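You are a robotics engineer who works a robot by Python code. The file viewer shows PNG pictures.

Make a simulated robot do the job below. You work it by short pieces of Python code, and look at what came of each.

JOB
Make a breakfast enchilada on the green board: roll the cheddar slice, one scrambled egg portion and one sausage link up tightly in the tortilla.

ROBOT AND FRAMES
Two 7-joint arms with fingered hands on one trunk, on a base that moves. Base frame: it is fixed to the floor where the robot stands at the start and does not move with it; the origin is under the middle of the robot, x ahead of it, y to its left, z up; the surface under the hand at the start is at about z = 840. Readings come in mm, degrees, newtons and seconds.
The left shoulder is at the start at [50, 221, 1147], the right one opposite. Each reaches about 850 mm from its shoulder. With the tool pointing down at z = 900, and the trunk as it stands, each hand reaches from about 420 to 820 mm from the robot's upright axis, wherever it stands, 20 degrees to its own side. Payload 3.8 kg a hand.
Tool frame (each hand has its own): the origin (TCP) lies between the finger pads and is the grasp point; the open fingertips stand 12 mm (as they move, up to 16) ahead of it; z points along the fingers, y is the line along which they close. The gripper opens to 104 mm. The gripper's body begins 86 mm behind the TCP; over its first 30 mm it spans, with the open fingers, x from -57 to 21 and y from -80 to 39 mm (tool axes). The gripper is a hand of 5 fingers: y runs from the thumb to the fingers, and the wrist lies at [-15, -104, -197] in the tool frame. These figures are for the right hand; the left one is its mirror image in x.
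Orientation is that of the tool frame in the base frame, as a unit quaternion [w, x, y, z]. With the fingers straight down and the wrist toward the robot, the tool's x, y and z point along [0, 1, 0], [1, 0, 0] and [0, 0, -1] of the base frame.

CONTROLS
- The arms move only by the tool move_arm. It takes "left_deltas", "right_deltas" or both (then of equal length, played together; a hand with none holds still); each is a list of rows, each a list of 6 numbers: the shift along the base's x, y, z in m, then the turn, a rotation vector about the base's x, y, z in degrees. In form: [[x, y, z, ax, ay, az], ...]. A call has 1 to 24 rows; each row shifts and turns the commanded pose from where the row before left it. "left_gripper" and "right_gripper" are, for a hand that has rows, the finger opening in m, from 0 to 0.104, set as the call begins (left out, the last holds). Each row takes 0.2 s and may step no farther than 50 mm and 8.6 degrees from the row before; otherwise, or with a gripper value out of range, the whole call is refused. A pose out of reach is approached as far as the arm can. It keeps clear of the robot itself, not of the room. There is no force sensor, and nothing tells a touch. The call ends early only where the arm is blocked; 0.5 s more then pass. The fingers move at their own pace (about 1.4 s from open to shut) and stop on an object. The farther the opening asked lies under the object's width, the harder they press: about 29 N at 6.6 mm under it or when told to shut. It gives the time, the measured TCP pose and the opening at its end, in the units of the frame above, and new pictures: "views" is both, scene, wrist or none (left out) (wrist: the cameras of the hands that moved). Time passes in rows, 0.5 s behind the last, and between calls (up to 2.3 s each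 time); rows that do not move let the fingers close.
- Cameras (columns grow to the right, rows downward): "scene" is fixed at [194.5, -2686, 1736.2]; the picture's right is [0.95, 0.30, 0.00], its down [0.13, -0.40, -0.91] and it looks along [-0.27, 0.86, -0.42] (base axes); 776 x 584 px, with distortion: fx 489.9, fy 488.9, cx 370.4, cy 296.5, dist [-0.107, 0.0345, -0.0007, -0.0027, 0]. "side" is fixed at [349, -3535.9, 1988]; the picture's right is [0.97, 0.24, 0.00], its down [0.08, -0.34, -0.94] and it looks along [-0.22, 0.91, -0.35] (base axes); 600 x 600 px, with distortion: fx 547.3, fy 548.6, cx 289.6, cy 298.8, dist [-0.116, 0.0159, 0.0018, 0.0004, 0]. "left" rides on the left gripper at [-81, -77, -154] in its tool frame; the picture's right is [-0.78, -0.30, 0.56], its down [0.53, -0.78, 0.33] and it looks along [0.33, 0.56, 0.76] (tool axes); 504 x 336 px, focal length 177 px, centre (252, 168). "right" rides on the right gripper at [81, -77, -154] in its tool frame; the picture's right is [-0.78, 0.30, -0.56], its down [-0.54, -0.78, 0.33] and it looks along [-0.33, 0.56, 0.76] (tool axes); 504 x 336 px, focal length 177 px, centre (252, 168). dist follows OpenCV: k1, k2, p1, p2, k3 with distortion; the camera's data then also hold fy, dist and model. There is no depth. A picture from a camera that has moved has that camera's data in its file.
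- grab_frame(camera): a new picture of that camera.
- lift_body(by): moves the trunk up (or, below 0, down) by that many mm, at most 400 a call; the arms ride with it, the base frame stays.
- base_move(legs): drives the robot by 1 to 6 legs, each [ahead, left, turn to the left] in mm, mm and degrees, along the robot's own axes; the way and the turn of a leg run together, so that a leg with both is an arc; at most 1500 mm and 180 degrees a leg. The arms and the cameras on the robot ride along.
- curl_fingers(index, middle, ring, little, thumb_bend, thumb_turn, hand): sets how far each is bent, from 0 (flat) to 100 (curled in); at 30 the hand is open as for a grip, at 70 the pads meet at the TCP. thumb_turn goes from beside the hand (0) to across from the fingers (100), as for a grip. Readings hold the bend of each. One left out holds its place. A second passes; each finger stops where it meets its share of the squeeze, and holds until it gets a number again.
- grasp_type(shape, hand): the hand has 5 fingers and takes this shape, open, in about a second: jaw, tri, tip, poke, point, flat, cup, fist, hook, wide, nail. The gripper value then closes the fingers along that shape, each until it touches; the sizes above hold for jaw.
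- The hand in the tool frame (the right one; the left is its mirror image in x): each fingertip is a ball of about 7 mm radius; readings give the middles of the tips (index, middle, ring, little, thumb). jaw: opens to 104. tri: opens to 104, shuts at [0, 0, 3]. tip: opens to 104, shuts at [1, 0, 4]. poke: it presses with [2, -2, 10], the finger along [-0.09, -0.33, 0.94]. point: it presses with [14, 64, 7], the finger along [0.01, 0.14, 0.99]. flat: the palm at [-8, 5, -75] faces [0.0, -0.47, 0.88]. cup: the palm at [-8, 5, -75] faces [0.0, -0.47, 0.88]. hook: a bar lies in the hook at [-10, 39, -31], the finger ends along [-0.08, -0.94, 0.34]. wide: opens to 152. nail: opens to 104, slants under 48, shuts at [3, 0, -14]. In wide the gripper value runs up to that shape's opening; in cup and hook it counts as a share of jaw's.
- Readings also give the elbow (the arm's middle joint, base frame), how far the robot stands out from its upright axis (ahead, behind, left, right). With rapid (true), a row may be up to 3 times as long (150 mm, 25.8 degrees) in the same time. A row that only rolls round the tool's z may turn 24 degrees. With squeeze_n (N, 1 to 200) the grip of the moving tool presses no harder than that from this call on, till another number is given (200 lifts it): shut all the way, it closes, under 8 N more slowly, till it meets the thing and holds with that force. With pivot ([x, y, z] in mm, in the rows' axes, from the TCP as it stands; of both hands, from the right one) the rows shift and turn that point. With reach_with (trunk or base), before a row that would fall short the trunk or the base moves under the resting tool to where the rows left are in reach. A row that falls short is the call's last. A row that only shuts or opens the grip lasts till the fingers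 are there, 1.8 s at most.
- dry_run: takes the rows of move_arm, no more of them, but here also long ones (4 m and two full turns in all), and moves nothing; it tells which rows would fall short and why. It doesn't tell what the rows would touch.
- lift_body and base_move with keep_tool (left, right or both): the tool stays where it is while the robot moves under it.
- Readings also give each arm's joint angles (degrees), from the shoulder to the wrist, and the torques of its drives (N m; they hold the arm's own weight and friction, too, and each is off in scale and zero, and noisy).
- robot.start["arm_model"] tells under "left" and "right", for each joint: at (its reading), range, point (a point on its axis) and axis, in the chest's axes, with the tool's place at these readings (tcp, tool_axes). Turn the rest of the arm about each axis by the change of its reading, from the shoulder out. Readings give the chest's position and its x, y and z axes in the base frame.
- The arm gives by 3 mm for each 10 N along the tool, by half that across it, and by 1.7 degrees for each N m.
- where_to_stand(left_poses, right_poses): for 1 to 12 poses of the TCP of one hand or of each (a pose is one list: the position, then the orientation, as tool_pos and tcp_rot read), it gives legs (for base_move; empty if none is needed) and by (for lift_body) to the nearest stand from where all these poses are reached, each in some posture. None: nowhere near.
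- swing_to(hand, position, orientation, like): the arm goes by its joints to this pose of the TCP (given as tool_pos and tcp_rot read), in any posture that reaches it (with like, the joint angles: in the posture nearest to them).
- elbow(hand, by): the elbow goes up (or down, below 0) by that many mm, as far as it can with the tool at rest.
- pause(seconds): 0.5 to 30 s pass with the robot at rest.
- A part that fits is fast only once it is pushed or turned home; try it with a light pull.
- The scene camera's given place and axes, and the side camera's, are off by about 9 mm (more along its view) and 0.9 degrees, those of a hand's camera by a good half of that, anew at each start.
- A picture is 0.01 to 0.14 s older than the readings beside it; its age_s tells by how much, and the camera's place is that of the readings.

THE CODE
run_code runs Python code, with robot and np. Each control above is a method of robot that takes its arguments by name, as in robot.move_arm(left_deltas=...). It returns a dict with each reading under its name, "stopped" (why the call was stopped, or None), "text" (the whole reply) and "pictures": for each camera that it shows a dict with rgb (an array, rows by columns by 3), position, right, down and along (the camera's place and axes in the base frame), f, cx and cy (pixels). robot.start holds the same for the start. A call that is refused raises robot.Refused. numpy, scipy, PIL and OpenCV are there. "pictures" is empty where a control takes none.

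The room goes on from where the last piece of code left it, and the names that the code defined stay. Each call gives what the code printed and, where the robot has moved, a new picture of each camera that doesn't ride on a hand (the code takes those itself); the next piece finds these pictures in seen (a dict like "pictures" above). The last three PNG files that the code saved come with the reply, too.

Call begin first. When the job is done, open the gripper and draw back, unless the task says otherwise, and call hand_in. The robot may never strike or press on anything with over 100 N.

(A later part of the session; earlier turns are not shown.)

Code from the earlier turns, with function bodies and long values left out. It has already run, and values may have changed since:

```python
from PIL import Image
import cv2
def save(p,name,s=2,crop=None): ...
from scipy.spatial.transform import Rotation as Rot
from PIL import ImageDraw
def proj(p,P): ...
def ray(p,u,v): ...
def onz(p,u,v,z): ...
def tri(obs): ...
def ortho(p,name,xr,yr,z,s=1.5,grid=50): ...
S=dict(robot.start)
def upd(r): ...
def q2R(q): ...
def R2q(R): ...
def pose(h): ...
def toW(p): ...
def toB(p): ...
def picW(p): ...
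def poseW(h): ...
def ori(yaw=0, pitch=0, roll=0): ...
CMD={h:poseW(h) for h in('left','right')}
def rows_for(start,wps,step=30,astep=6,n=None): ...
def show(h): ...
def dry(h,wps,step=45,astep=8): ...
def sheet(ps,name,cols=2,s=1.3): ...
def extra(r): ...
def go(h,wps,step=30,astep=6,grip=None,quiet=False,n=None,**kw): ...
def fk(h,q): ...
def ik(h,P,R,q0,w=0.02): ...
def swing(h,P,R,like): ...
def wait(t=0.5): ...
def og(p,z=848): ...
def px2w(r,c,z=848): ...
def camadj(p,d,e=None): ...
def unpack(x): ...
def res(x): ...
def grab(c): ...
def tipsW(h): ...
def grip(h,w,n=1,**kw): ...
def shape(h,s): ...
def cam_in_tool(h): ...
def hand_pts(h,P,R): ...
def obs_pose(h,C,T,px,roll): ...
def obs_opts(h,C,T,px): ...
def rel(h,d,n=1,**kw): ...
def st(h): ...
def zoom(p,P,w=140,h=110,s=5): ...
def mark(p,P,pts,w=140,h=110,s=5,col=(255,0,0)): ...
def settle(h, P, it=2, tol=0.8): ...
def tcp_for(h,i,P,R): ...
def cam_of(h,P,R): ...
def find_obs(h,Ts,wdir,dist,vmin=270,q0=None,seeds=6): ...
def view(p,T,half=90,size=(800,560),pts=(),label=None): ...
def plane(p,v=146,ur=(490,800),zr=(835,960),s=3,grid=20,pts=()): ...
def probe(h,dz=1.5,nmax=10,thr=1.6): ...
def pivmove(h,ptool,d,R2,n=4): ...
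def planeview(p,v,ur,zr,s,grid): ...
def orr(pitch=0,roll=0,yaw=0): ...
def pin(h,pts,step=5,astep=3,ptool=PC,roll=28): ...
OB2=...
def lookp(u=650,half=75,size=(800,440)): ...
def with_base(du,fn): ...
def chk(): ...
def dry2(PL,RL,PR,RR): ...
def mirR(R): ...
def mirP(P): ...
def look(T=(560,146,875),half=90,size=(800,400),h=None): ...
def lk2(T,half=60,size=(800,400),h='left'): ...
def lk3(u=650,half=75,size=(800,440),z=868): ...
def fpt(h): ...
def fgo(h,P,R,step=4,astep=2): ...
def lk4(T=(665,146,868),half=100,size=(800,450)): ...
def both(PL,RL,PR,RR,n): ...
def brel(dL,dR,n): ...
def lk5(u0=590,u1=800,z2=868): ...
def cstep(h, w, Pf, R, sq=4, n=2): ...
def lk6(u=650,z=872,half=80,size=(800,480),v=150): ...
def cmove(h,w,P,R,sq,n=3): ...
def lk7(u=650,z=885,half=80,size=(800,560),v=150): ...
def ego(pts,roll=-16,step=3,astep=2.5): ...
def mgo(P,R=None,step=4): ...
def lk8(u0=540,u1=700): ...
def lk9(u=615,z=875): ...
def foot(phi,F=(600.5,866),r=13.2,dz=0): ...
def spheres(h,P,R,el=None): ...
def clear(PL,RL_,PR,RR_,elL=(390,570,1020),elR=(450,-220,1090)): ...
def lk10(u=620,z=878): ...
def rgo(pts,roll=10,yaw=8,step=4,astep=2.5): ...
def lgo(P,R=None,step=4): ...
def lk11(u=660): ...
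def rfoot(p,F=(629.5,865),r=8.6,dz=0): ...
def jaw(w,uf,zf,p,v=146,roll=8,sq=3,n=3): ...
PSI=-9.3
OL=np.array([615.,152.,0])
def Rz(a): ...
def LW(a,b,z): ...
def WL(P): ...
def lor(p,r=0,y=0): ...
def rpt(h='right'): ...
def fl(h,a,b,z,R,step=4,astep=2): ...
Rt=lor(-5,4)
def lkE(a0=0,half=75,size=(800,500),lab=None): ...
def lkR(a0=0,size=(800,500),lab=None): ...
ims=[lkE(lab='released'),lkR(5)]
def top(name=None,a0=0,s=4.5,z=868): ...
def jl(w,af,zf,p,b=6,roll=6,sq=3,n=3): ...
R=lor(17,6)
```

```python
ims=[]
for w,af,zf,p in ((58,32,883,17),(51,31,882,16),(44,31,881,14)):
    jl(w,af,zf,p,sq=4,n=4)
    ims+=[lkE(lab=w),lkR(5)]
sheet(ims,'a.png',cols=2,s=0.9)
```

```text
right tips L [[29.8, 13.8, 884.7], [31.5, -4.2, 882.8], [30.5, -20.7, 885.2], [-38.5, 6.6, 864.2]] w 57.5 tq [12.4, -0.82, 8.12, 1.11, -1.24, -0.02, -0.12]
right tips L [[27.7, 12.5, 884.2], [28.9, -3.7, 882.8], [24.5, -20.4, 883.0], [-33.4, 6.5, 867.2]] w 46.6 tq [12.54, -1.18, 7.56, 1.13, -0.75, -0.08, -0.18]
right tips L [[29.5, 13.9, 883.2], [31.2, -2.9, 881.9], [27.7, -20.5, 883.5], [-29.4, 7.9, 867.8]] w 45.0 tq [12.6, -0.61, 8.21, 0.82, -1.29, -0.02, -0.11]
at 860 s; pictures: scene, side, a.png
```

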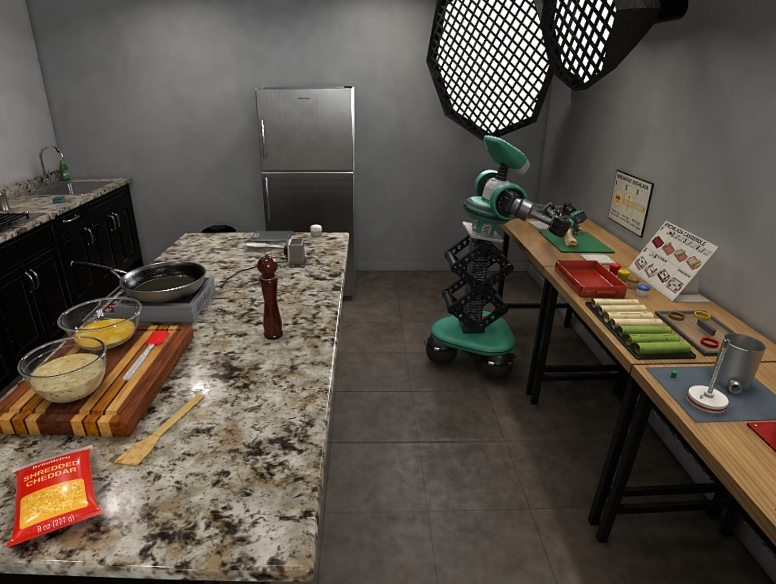

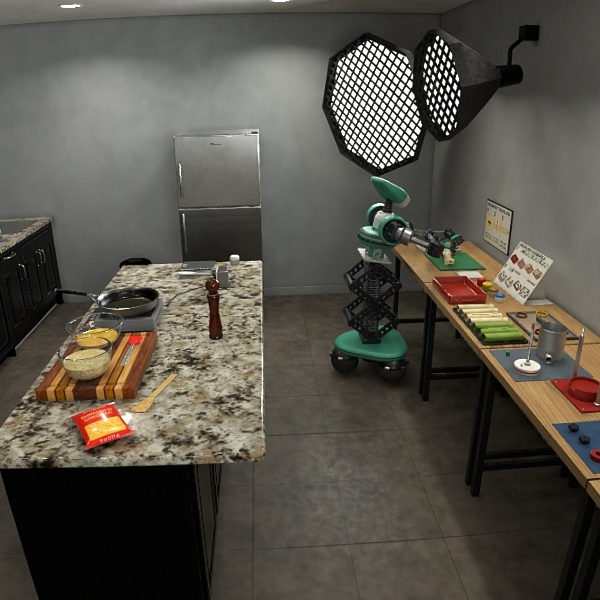

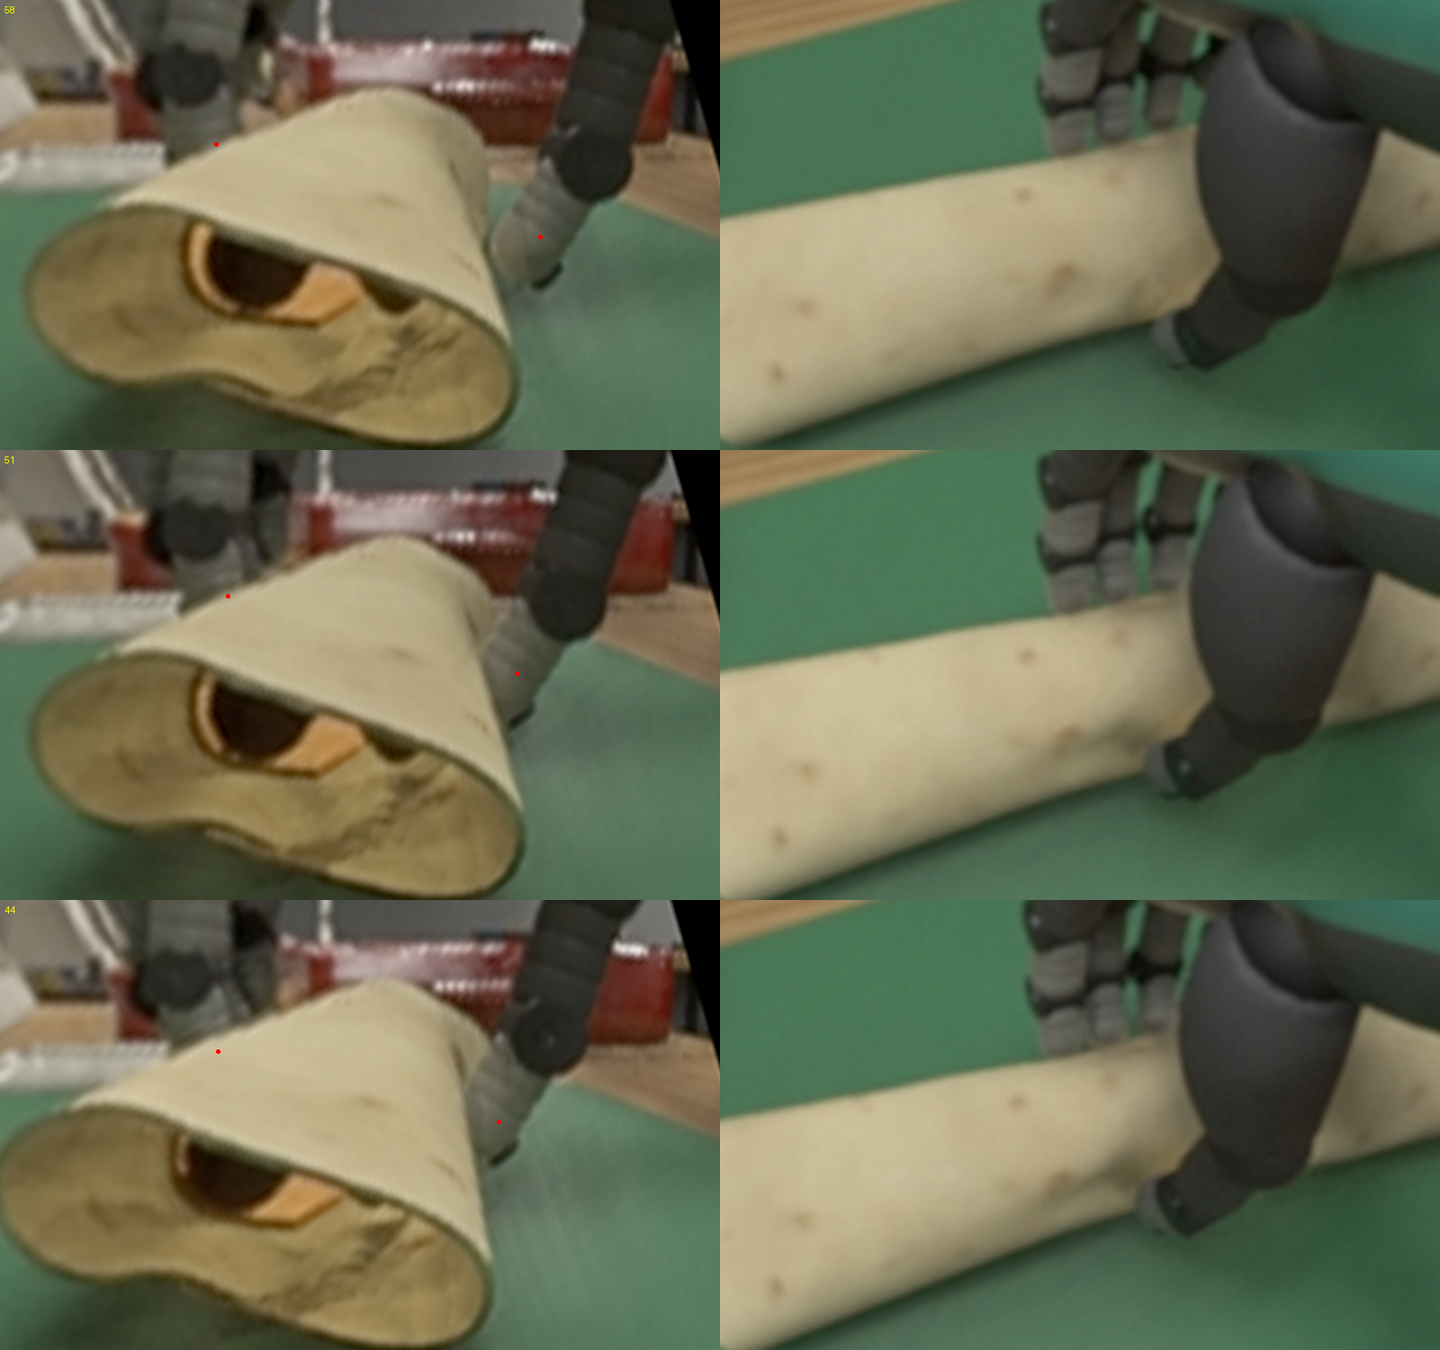

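```python
def rollclamp(C,dth,r=17,n=8):
    # rigid rolling of the hand about centre C (local a,z) by dth degrees forward
    P0,R0_=CMD['right']; wps=[]
    Cw=LW(C[0],0,C[1]); ax=Rz(PSI).apply([0,1,0]); fw=Rz(PSI).apply([1,0,0])
    for k in range(1,n+1):
        t=dth*k/n; Q=Rot.from_rotvec(ax*np.radians(t))
        wps.append((Cw+fw*r*np.radians(t)+Q.apply(P0-Cw),Q*R0_))
    go('right',wps,step=10,astep=5,quiet=True); rpt()
    return (C[0]+r*np.radians(dth),C[1])
ims=[]
C=(17,868)
for k in range(2):
    C=rollclamp(C,13,n=5)
    ims+=[lkE(10,lab=k),lkR(10)]
sheet(ims,'a.png',cols=2,s=0.9)
```

```text
right tips L [[36.8, 14.0, 880.4], [38.1, -2.8, 878.7], [34.8, -20.2, 880.5], [-23.8, 8.5, 879.5]] w 44.5 tq [13.88, -0.18, 8.6, 0.86, -0.84, 0.03, -0.21]
right tips L [[42.2, 14.7, 876.9], [43.2, -2.1, 874.9], [39.7, -18.9, 877.1], [-17.1, 9.2, 889.3]] w 44.7 tq [13.86, -1.27, 7.55, 1.27, -0.15, 0.04, -0.19]
at 863 s; pictures: scene, side, a.png
```

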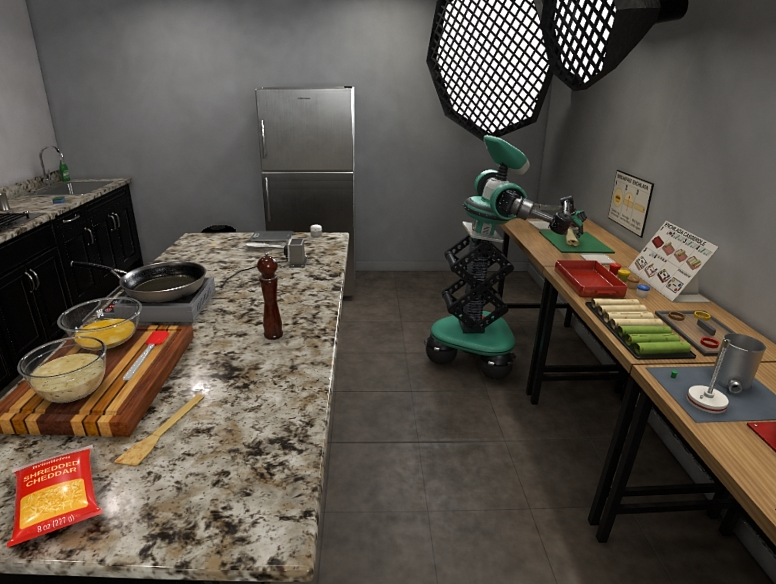

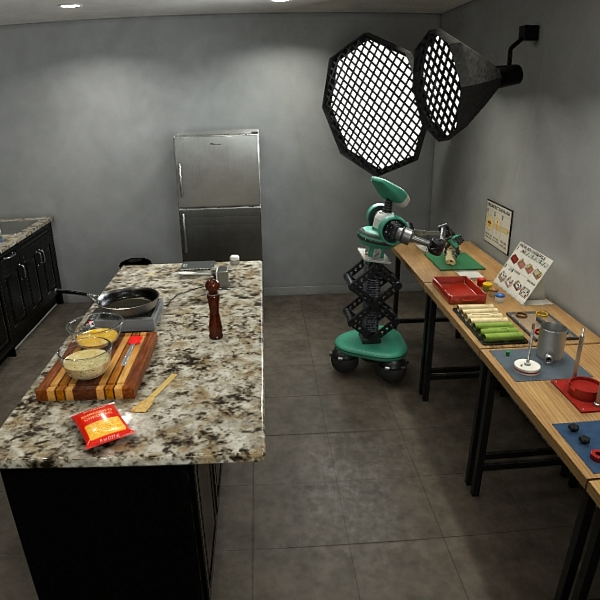

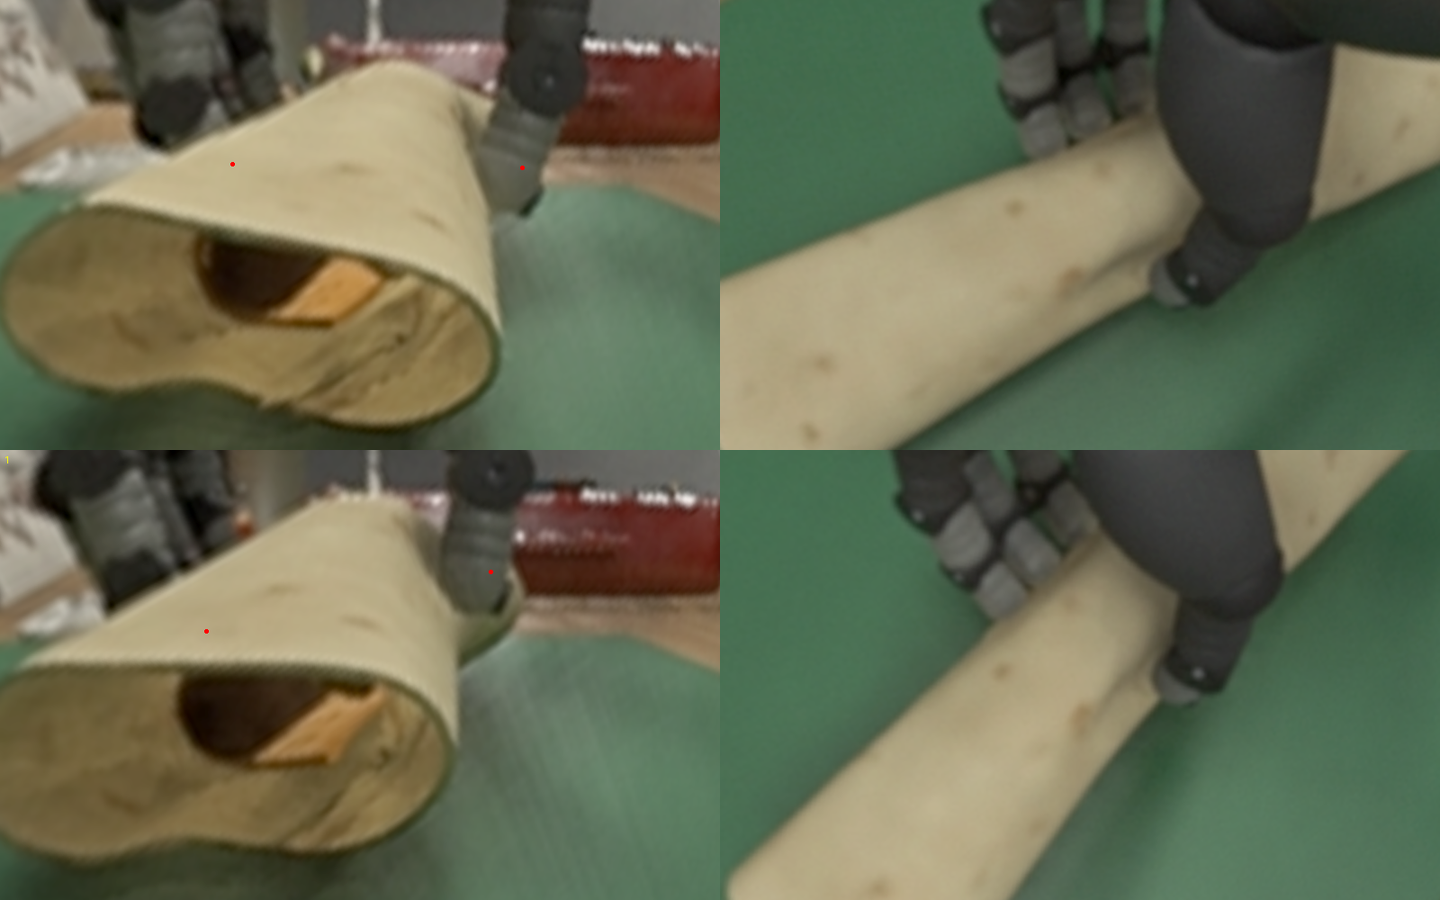

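```python
Rr=CMD['right'][1]
Pf=CMD['right'][0]+Rr.apply(fpt('right')); print(np.round(WL(Pf),1))
ims=[]
for w,d in ((51,1),(60,3),(78,8)):
    cstep('right',w,Pf+Rz(PSI).apply([d,0,0]),Rr,sq=3,n=4)
    ims+=[lkE(15,half=85,lab=w),lkR(15)]
sheet(ims,'a.png',cols=2,s=0.9)
```

```text
[ 44.1   6.3 873.6]
right tips [[660.9, 159.2, 874.5], [656.5, 142.0, 873.1], [595.0, 163.6, 889.1]] w 50.5 tq [14.59, 0.0, 8.33, 1.26, -0.77, 0.05, -0.13]
right tips [[664.5, 159.1, 874.8], [661.9, 142.1, 872.7], [591.3, 165.5, 890.4]] w 58.3 tq [14.82, -0.92, 8.51, 0.99, -0.67, 0.11, -0.17]
right tips [[668.0, 158.9, 874.9], [665.3, 141.9, 872.4], [576.8, 166.8, 894.4]] w 77.5 tq [14.41, -0.07, 8.62, 0.98, -0.67, 0.03, -0.16]
at 868 s; pictures: scene, side, a.png
```

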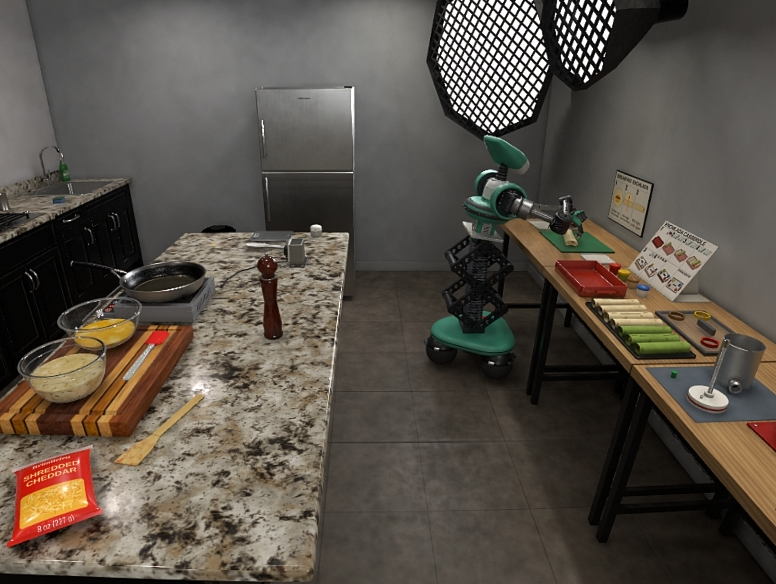

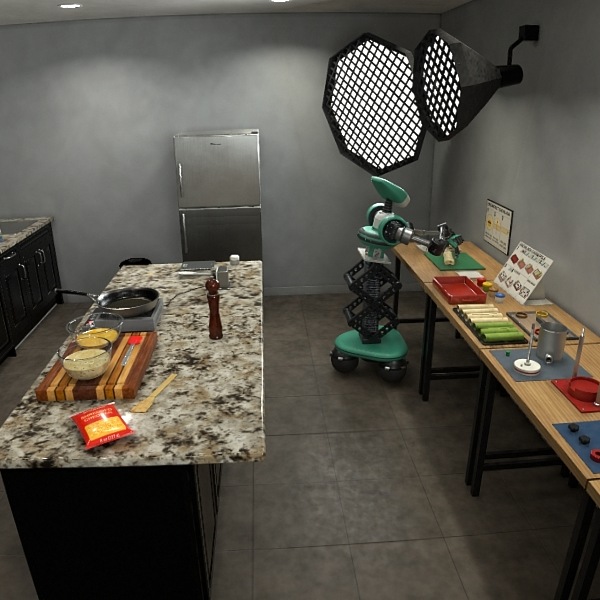

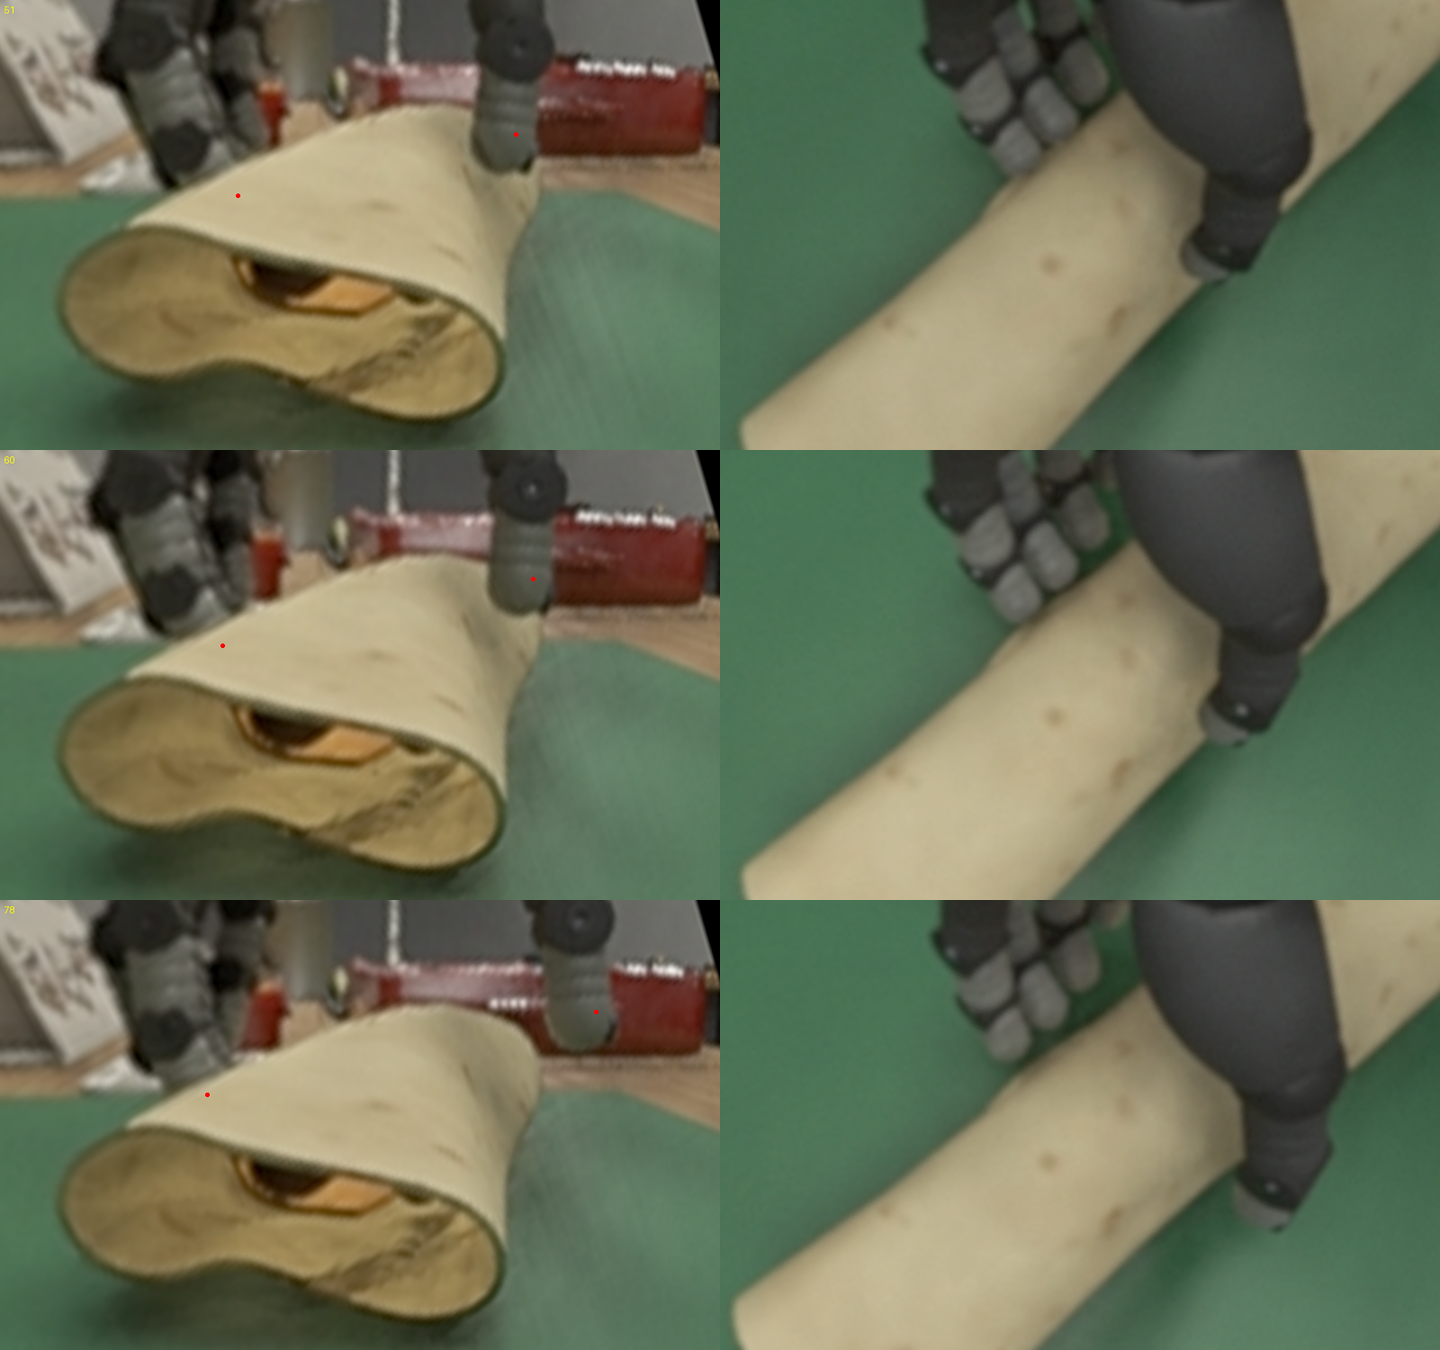

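```python
rel('right',(5,0,45),n=4)
go('right',((635,60,965),orr(-30,8)),quiet=True)
top('a.png',a0=5)
```

```text
cam L [  38.  -24. 1157.]
at 871 s; pictures: scene, side, a.png
```

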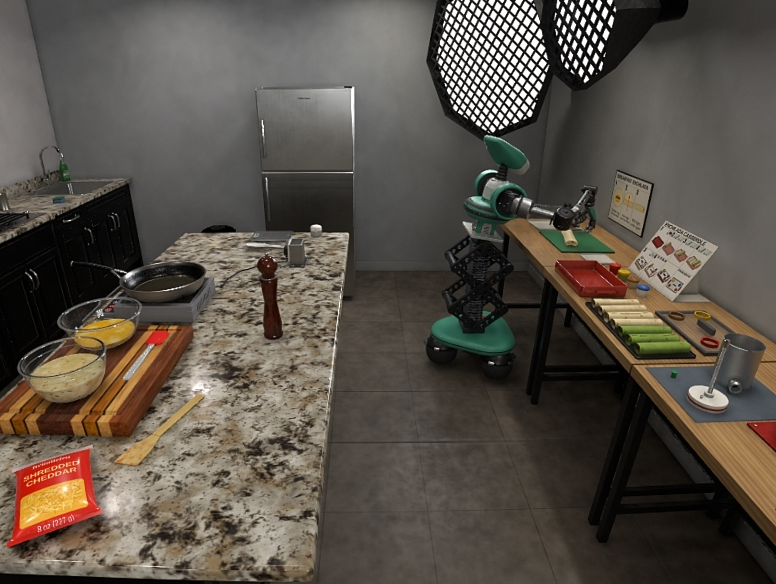

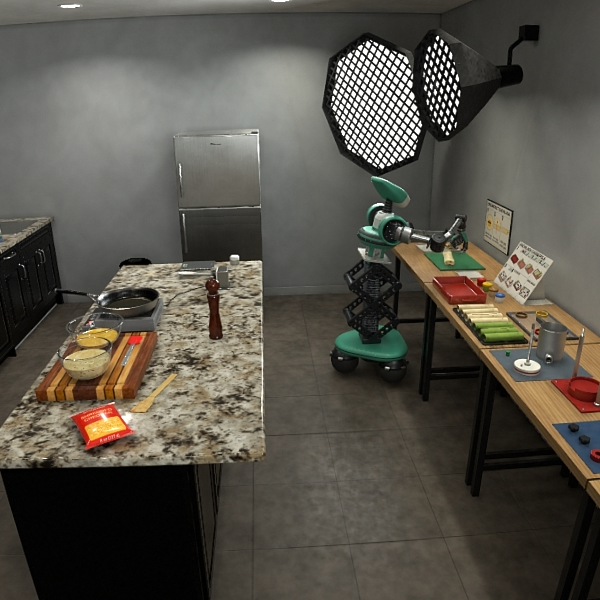

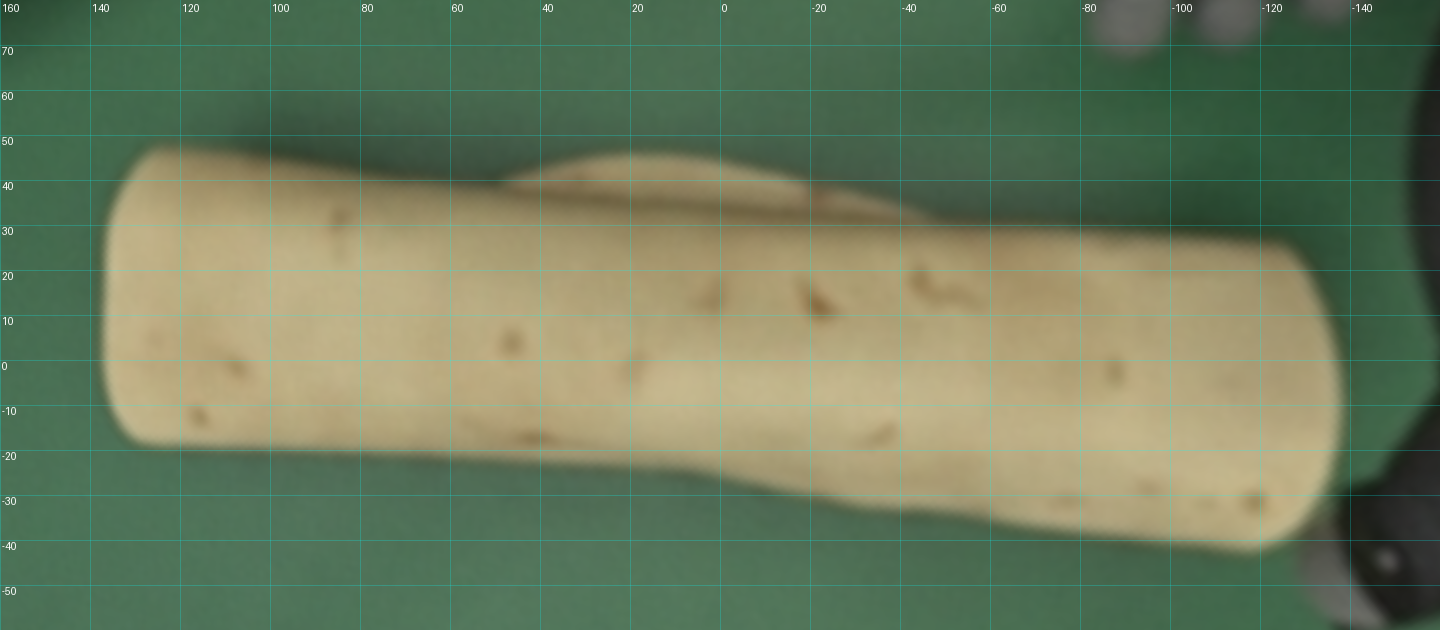

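```python
OL=LW(4.5,0,0); PSI=-14.4; print(OL)
ROB=Rz(PSI)*OB2[1]
camoff=np.array([-81,-77,-154.])
POB=LW(2,292,909)-ROB.apply(camoff); print(np.round(POB))
dry('left',[(POB,ROB)])
go('left',(POB,ROB),quiet=True)
Rt=lor(-5,4)
grip('right',60)
go('right',(LW(7,6,935)-Rt.apply(fpt('right')),Rt),quiet=True)
fl('right',7,6,905,Rt,step=10)
ims=[lkE(5,half=85),lkR(5)]
for z in (897,893):
    fl('right',7,6,z,Rt,step=3)
ims+=[lkE(5,half=85),lkR(5)]
sheet(ims,'a.png',cols=2,s=0.9)
```

```text
[619.44085072 151.27278281   0.        ]
[788. 269. 897.]
left hand would fall short: row 1 (row 1: the arm is stretched; short by 20.0 mm and 3.0 degrees; the last pose is in reach with the trunk moved by -150.0 mm; with reach_with the robot looks for a place from which the rows are in reach)
left fingertips at the last pose, as now bent (base frame): [[635.0, 525.0, 929.0], [648.0, 530.0, 935.0], [660.0, 540.0, 944.0], [668.0, 545.0, 952.0], [641.0, 481.0, 912.0]]
EXTRA ['left hand out of reach, approached as far as the arm can: row 1 (row 1: the arm is stretched; short by 4.0 mm and 0.0 degrees)']
left pos [765.3 277.1 896.3] err [0. 0. 0.] rot err [0. 0. 0.] grip 96.0 q [76.7, 14.9, -32.6, 13.7, 118.3, -90.2, -128.7] elb [ 426.  429. 1050.]
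Traceback (most recent call last):
  File "code187", line 6, in <module>
    go('left',(POB,ROB),quiet=True)
    ~~^^^^^^^^^^^^^^^^^^^^^^^^^^^^^
  File "code7", line 14, in go
    CMD[h]=poseW(h); show(h); raise RuntimeError('move ended early')
                              ^^^^^^^^^^^^^^^^^^^^^^^^^^^^^^^^^^^^^^
RuntimeError: move ended early
at 871 s; pictures: scene, side
```

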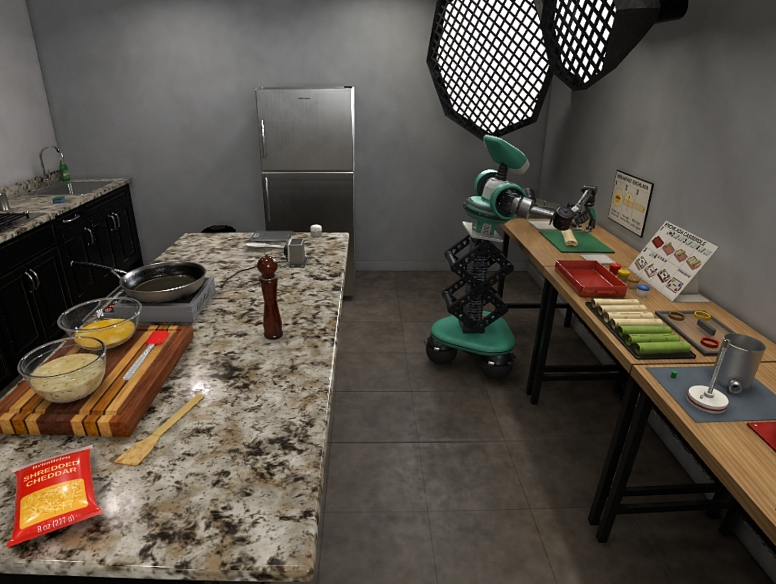

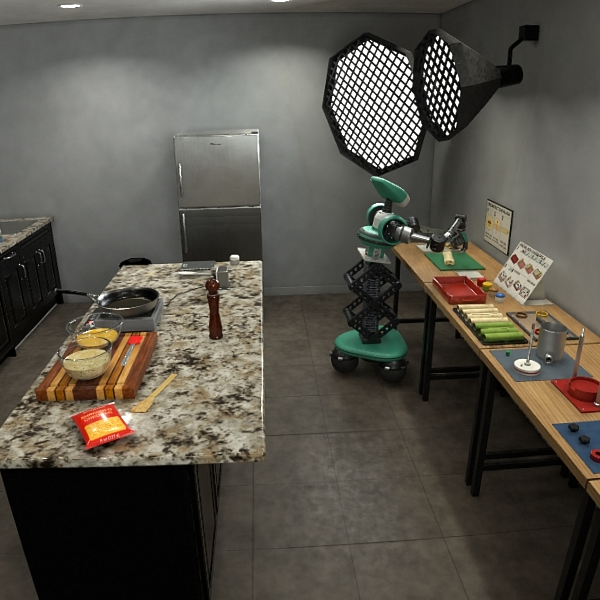

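```python
go('left',((762,310,900),OB2[1]),quiet=True)
grip('right',100)
def thl(P,R,step=4):
    t=np.array(S['right_fingertips'])[4]
    go('right',(np.array(P,float)-R.apply(t),R),step=step,quiet=True); print(np.round(tipsW('right')[[0,4]],1).tolist(),S['right_joint torques'])
Rn=orr(8,6,-7)
T0=LW(-52,-55,0); print(T0)
t=np.array(S['right_fingertips'])[4]
go('right',(T0+[0,0,930]-Rn.apply(t),Rn),quiet=True)
thl(T0+[0,0,868],Rn,step=12)
b=grab('right'); ims=[ortho(b,None,(540,700),(0,300),866,2.6,grid=20)]
thl(T0+[26,-3,868],Rn,step=3)
b=grab('right'); ims+=[ortho(b,None,(540,700),(0,300),866,2.6,grid=20)]
sheet(ims,'a.png',cols=2,s=1)
```

```text
[555.39658255 110.93258308   0.        ]
[[667.6, 103.9, 884.5], [553.6, 112.0, 869.8]] [12.45, 1.0, 8.71, 1.45, -1.06, -0.01, -0.14]
[[693.8, 100.5, 883.6], [579.9, 108.5, 868.9]] [13.25, 0.46, 8.65, 1.29, -1.2, 0.21, -0.11]
at 879 s; pictures: scene, side, a.png
```

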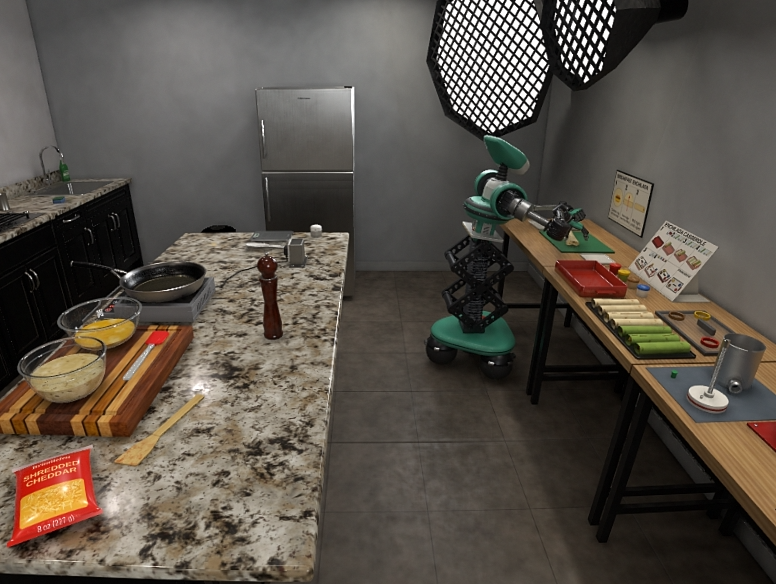

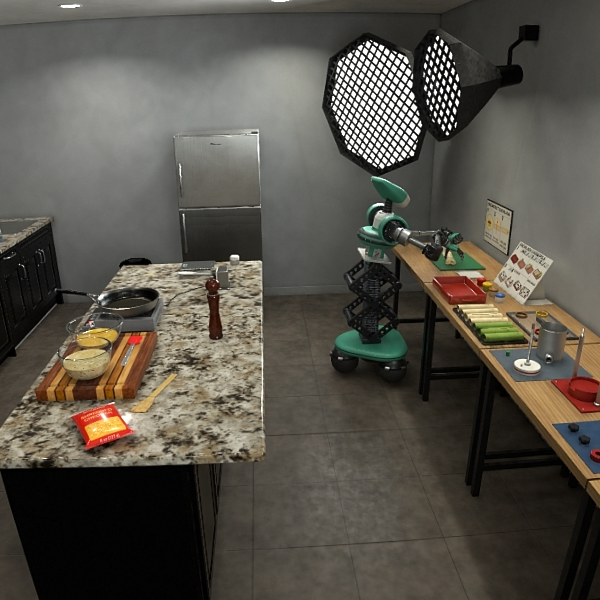

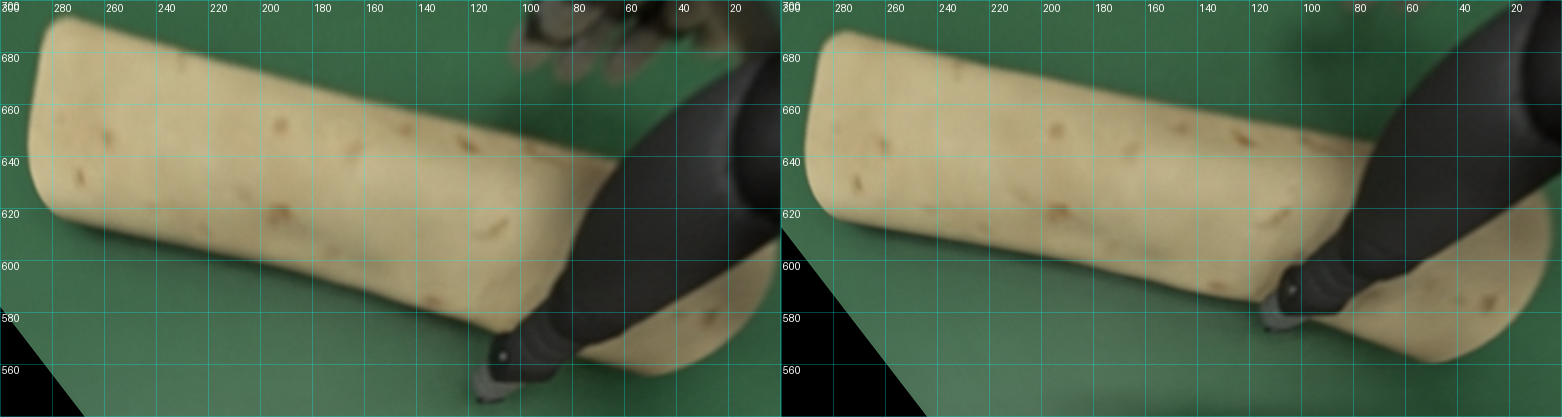

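```python
ims=[]
for d in (38,50):
    thl(T0+[d,-4,868],Rn,step=3)
    b=grab('right'); ims+=[ortho(b,None,(550,710),(0,300),866,2.6,grid=20)]
sheet(ims,'a.png',cols=2,s=1)
```

```text
[[704.3, 97.3, 884.3], [592.3, 105.7, 869.6]] [13.56, 0.84, 8.85, 1.21, -1.18, 0.21, -0.12]
[[717.2, 97.5, 883.8], [607.5, 106.2, 869.6]] [14.21, 0.68, 9.1, 0.9, -0.98, 0.34, -0.16]
at 883 s; pictures: scene, side, a.png
```

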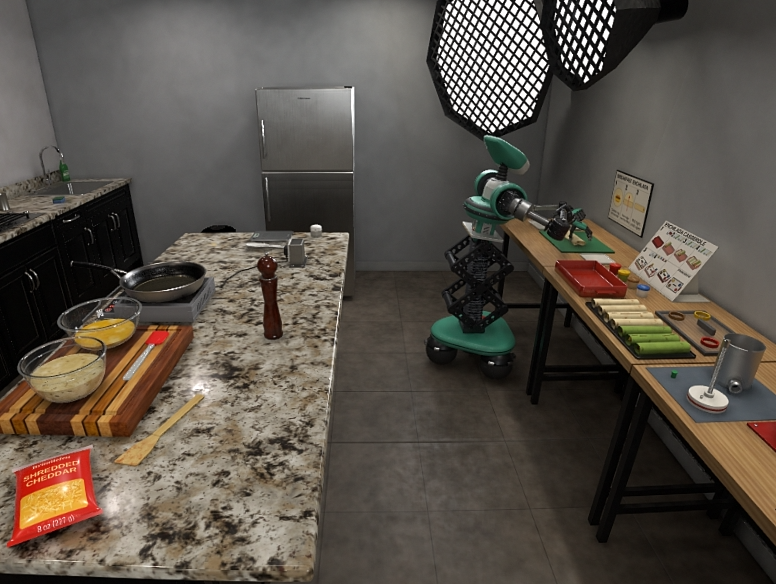

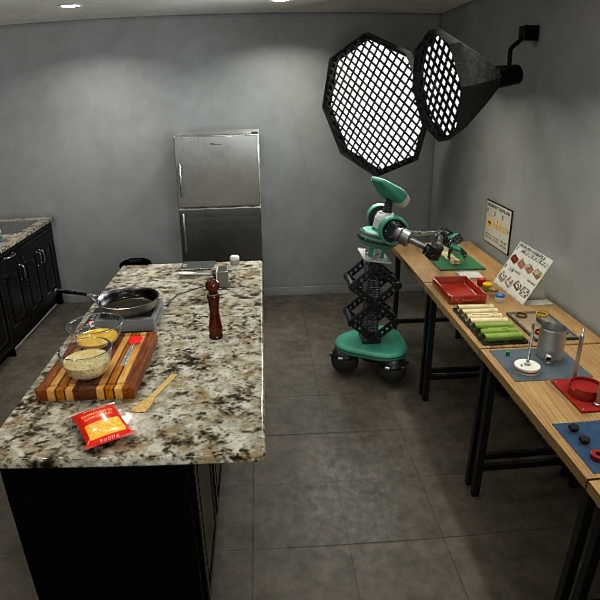

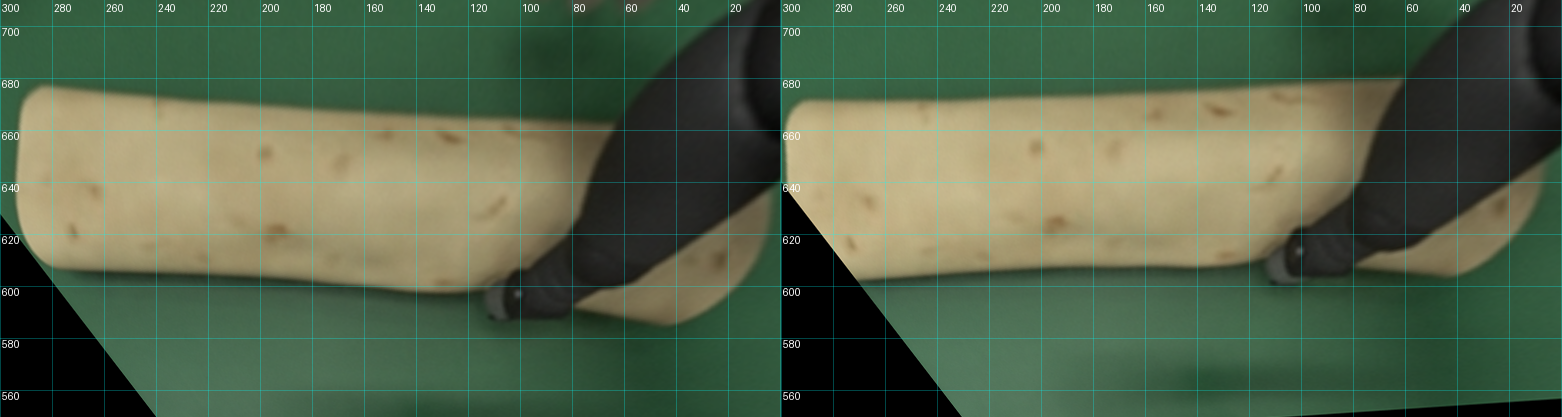

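```python
thl(T0+[38,-4,870],Rn,step=6)
rel('right',(0,0,55),n=4)
go('right',((645,55,965),orr(-30,8)),quiet=True)
PSI=0; OL=np.array([638.,155.,0])
top('a.png',a0=0)
go('left',((768,310,897),OB2[1]),quiet=True)
lkE(0,half=85,size=(1000,600)).save('b.png')
```

```text
[[702.1, 98.0, 885.4], [587.9, 106.4, 870.1]] [13.17, 0.01, 8.52, 1.01, -0.92, 0.12, -0.18]
cam L [  23.  -39. 1156.]
at 890 s; pictures: scene, side, a.png, b.png
```

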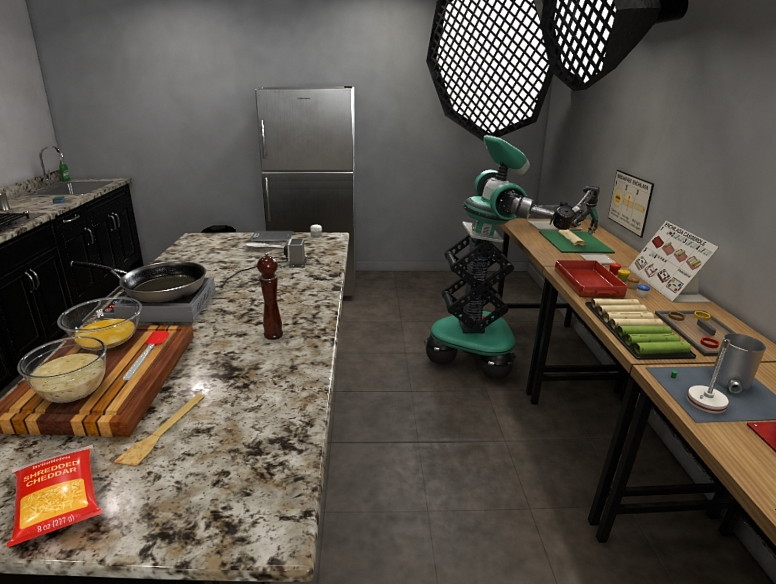

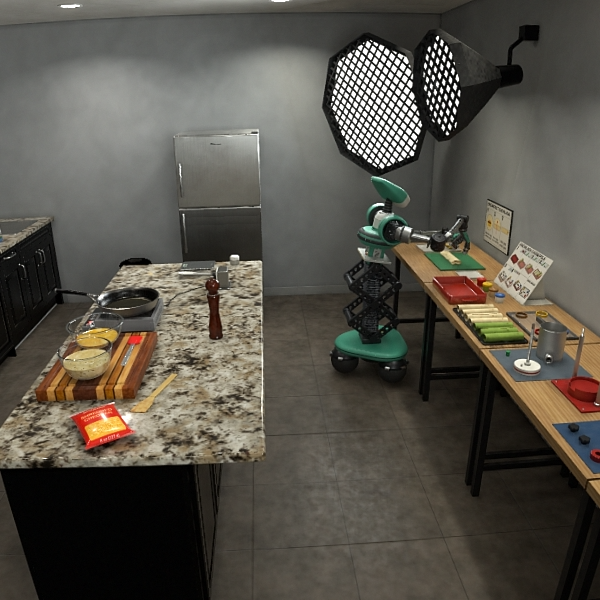

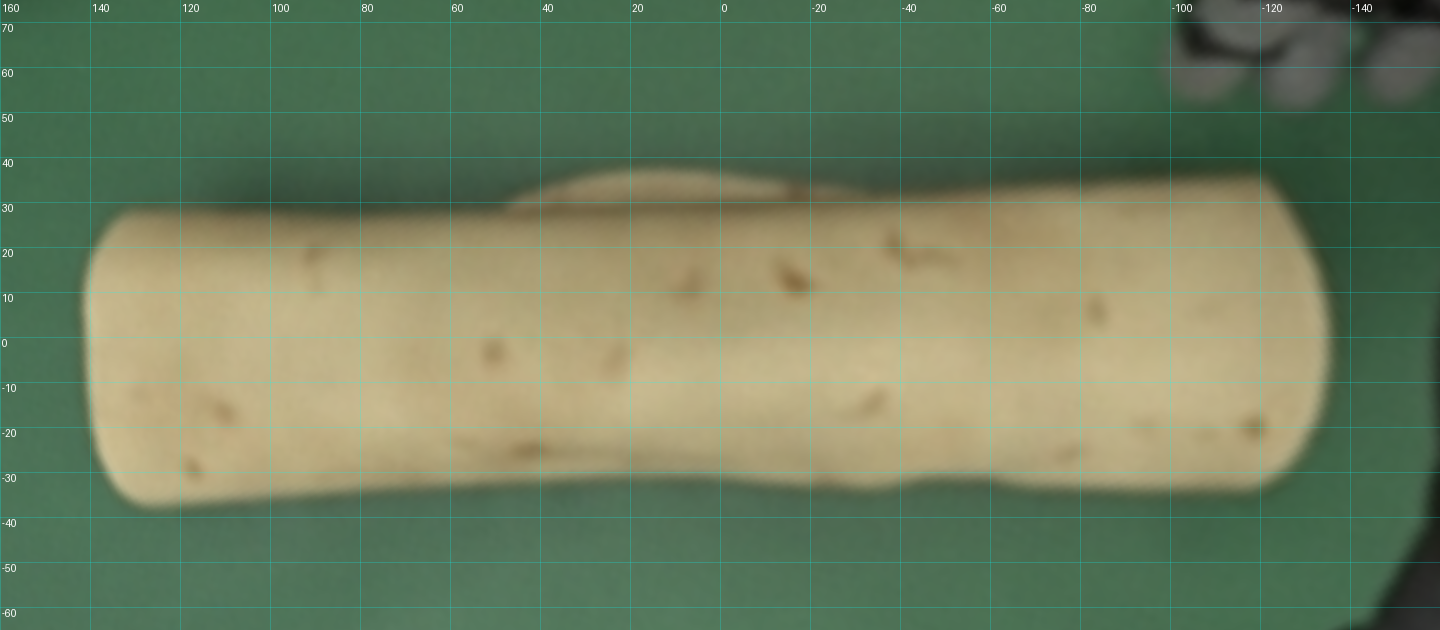

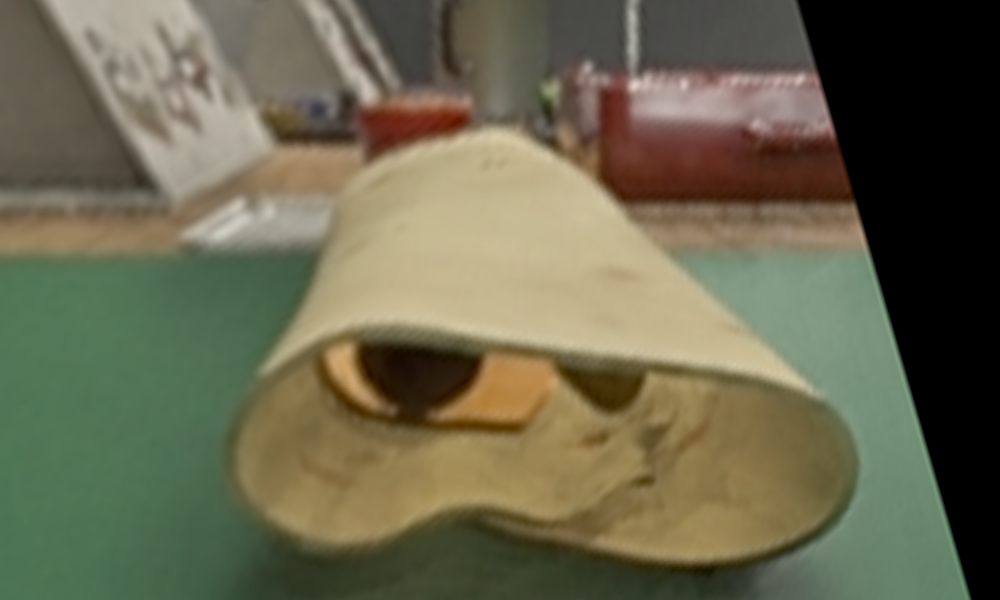

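```python
R=lor(5,6); grip('right',90)
Pc=LW(-4,108,868)
print(clear(*CMD['left'],Pc,R))
dry('right',[(Pc+[0,0,70],R),(Pc,R)])
shape('right','tri'); grip('right',90)
go('right',(Pc+[0,0,70],R),quiet=True)
go('right',(Pc+[0,0,2],R),step=12,quiet=True); rpt()
ims=[]
for w in (55,42):
    grip('right',w,n=5,squeeze_n=3); rpt()
    ims.append(lkE(0,half=65,size=(800,700),lab=w))
sheet(ims,'a.png',cols=2,s=1)
```

```text
(np.float64(85.5), 'body', 'body')
every row is in reach
right fingertips at the last pose, as now bent (base frame): [[572.0, 460.0, 871.0], [580.0, 445.0, 869.0], [585.0, 428.0, 871.0], [586.0, 411.0, 885.0], [477.0, 424.0, 861.0]]
right tips L [[45.7, 116.9, 869.8], [48.5, 99.5, 869.4], [-16.7, 76.7, 921.0], [-57.6, 107.7, 861.7]] w 95.1 tq [14.6, -1.91, 8.59, 1.26, -0.93, 0.02, -0.16]
right tips L [[28.4, 117.1, 869.7], [23.9, 99.5, 867.9], [-16.2, 76.8, 922.7], [-35.4, 108.4, 864.7]] w 47.3 tq [14.45, -1.62, 8.69, 0.92, -0.95, 0.07, -0.18]
right tips L [[22.9, 117.9, 870.5], [19.4, 99.6, 867.6], [-16.9, 76.6, 923.7], [-30.1, 108.2, 866.5]] w 39.3 tq [14.57, -1.75, 8.64, 0.87, -0.91, 0.08, -0.18]
at 901 s; pictures: scene, side, a.png
```

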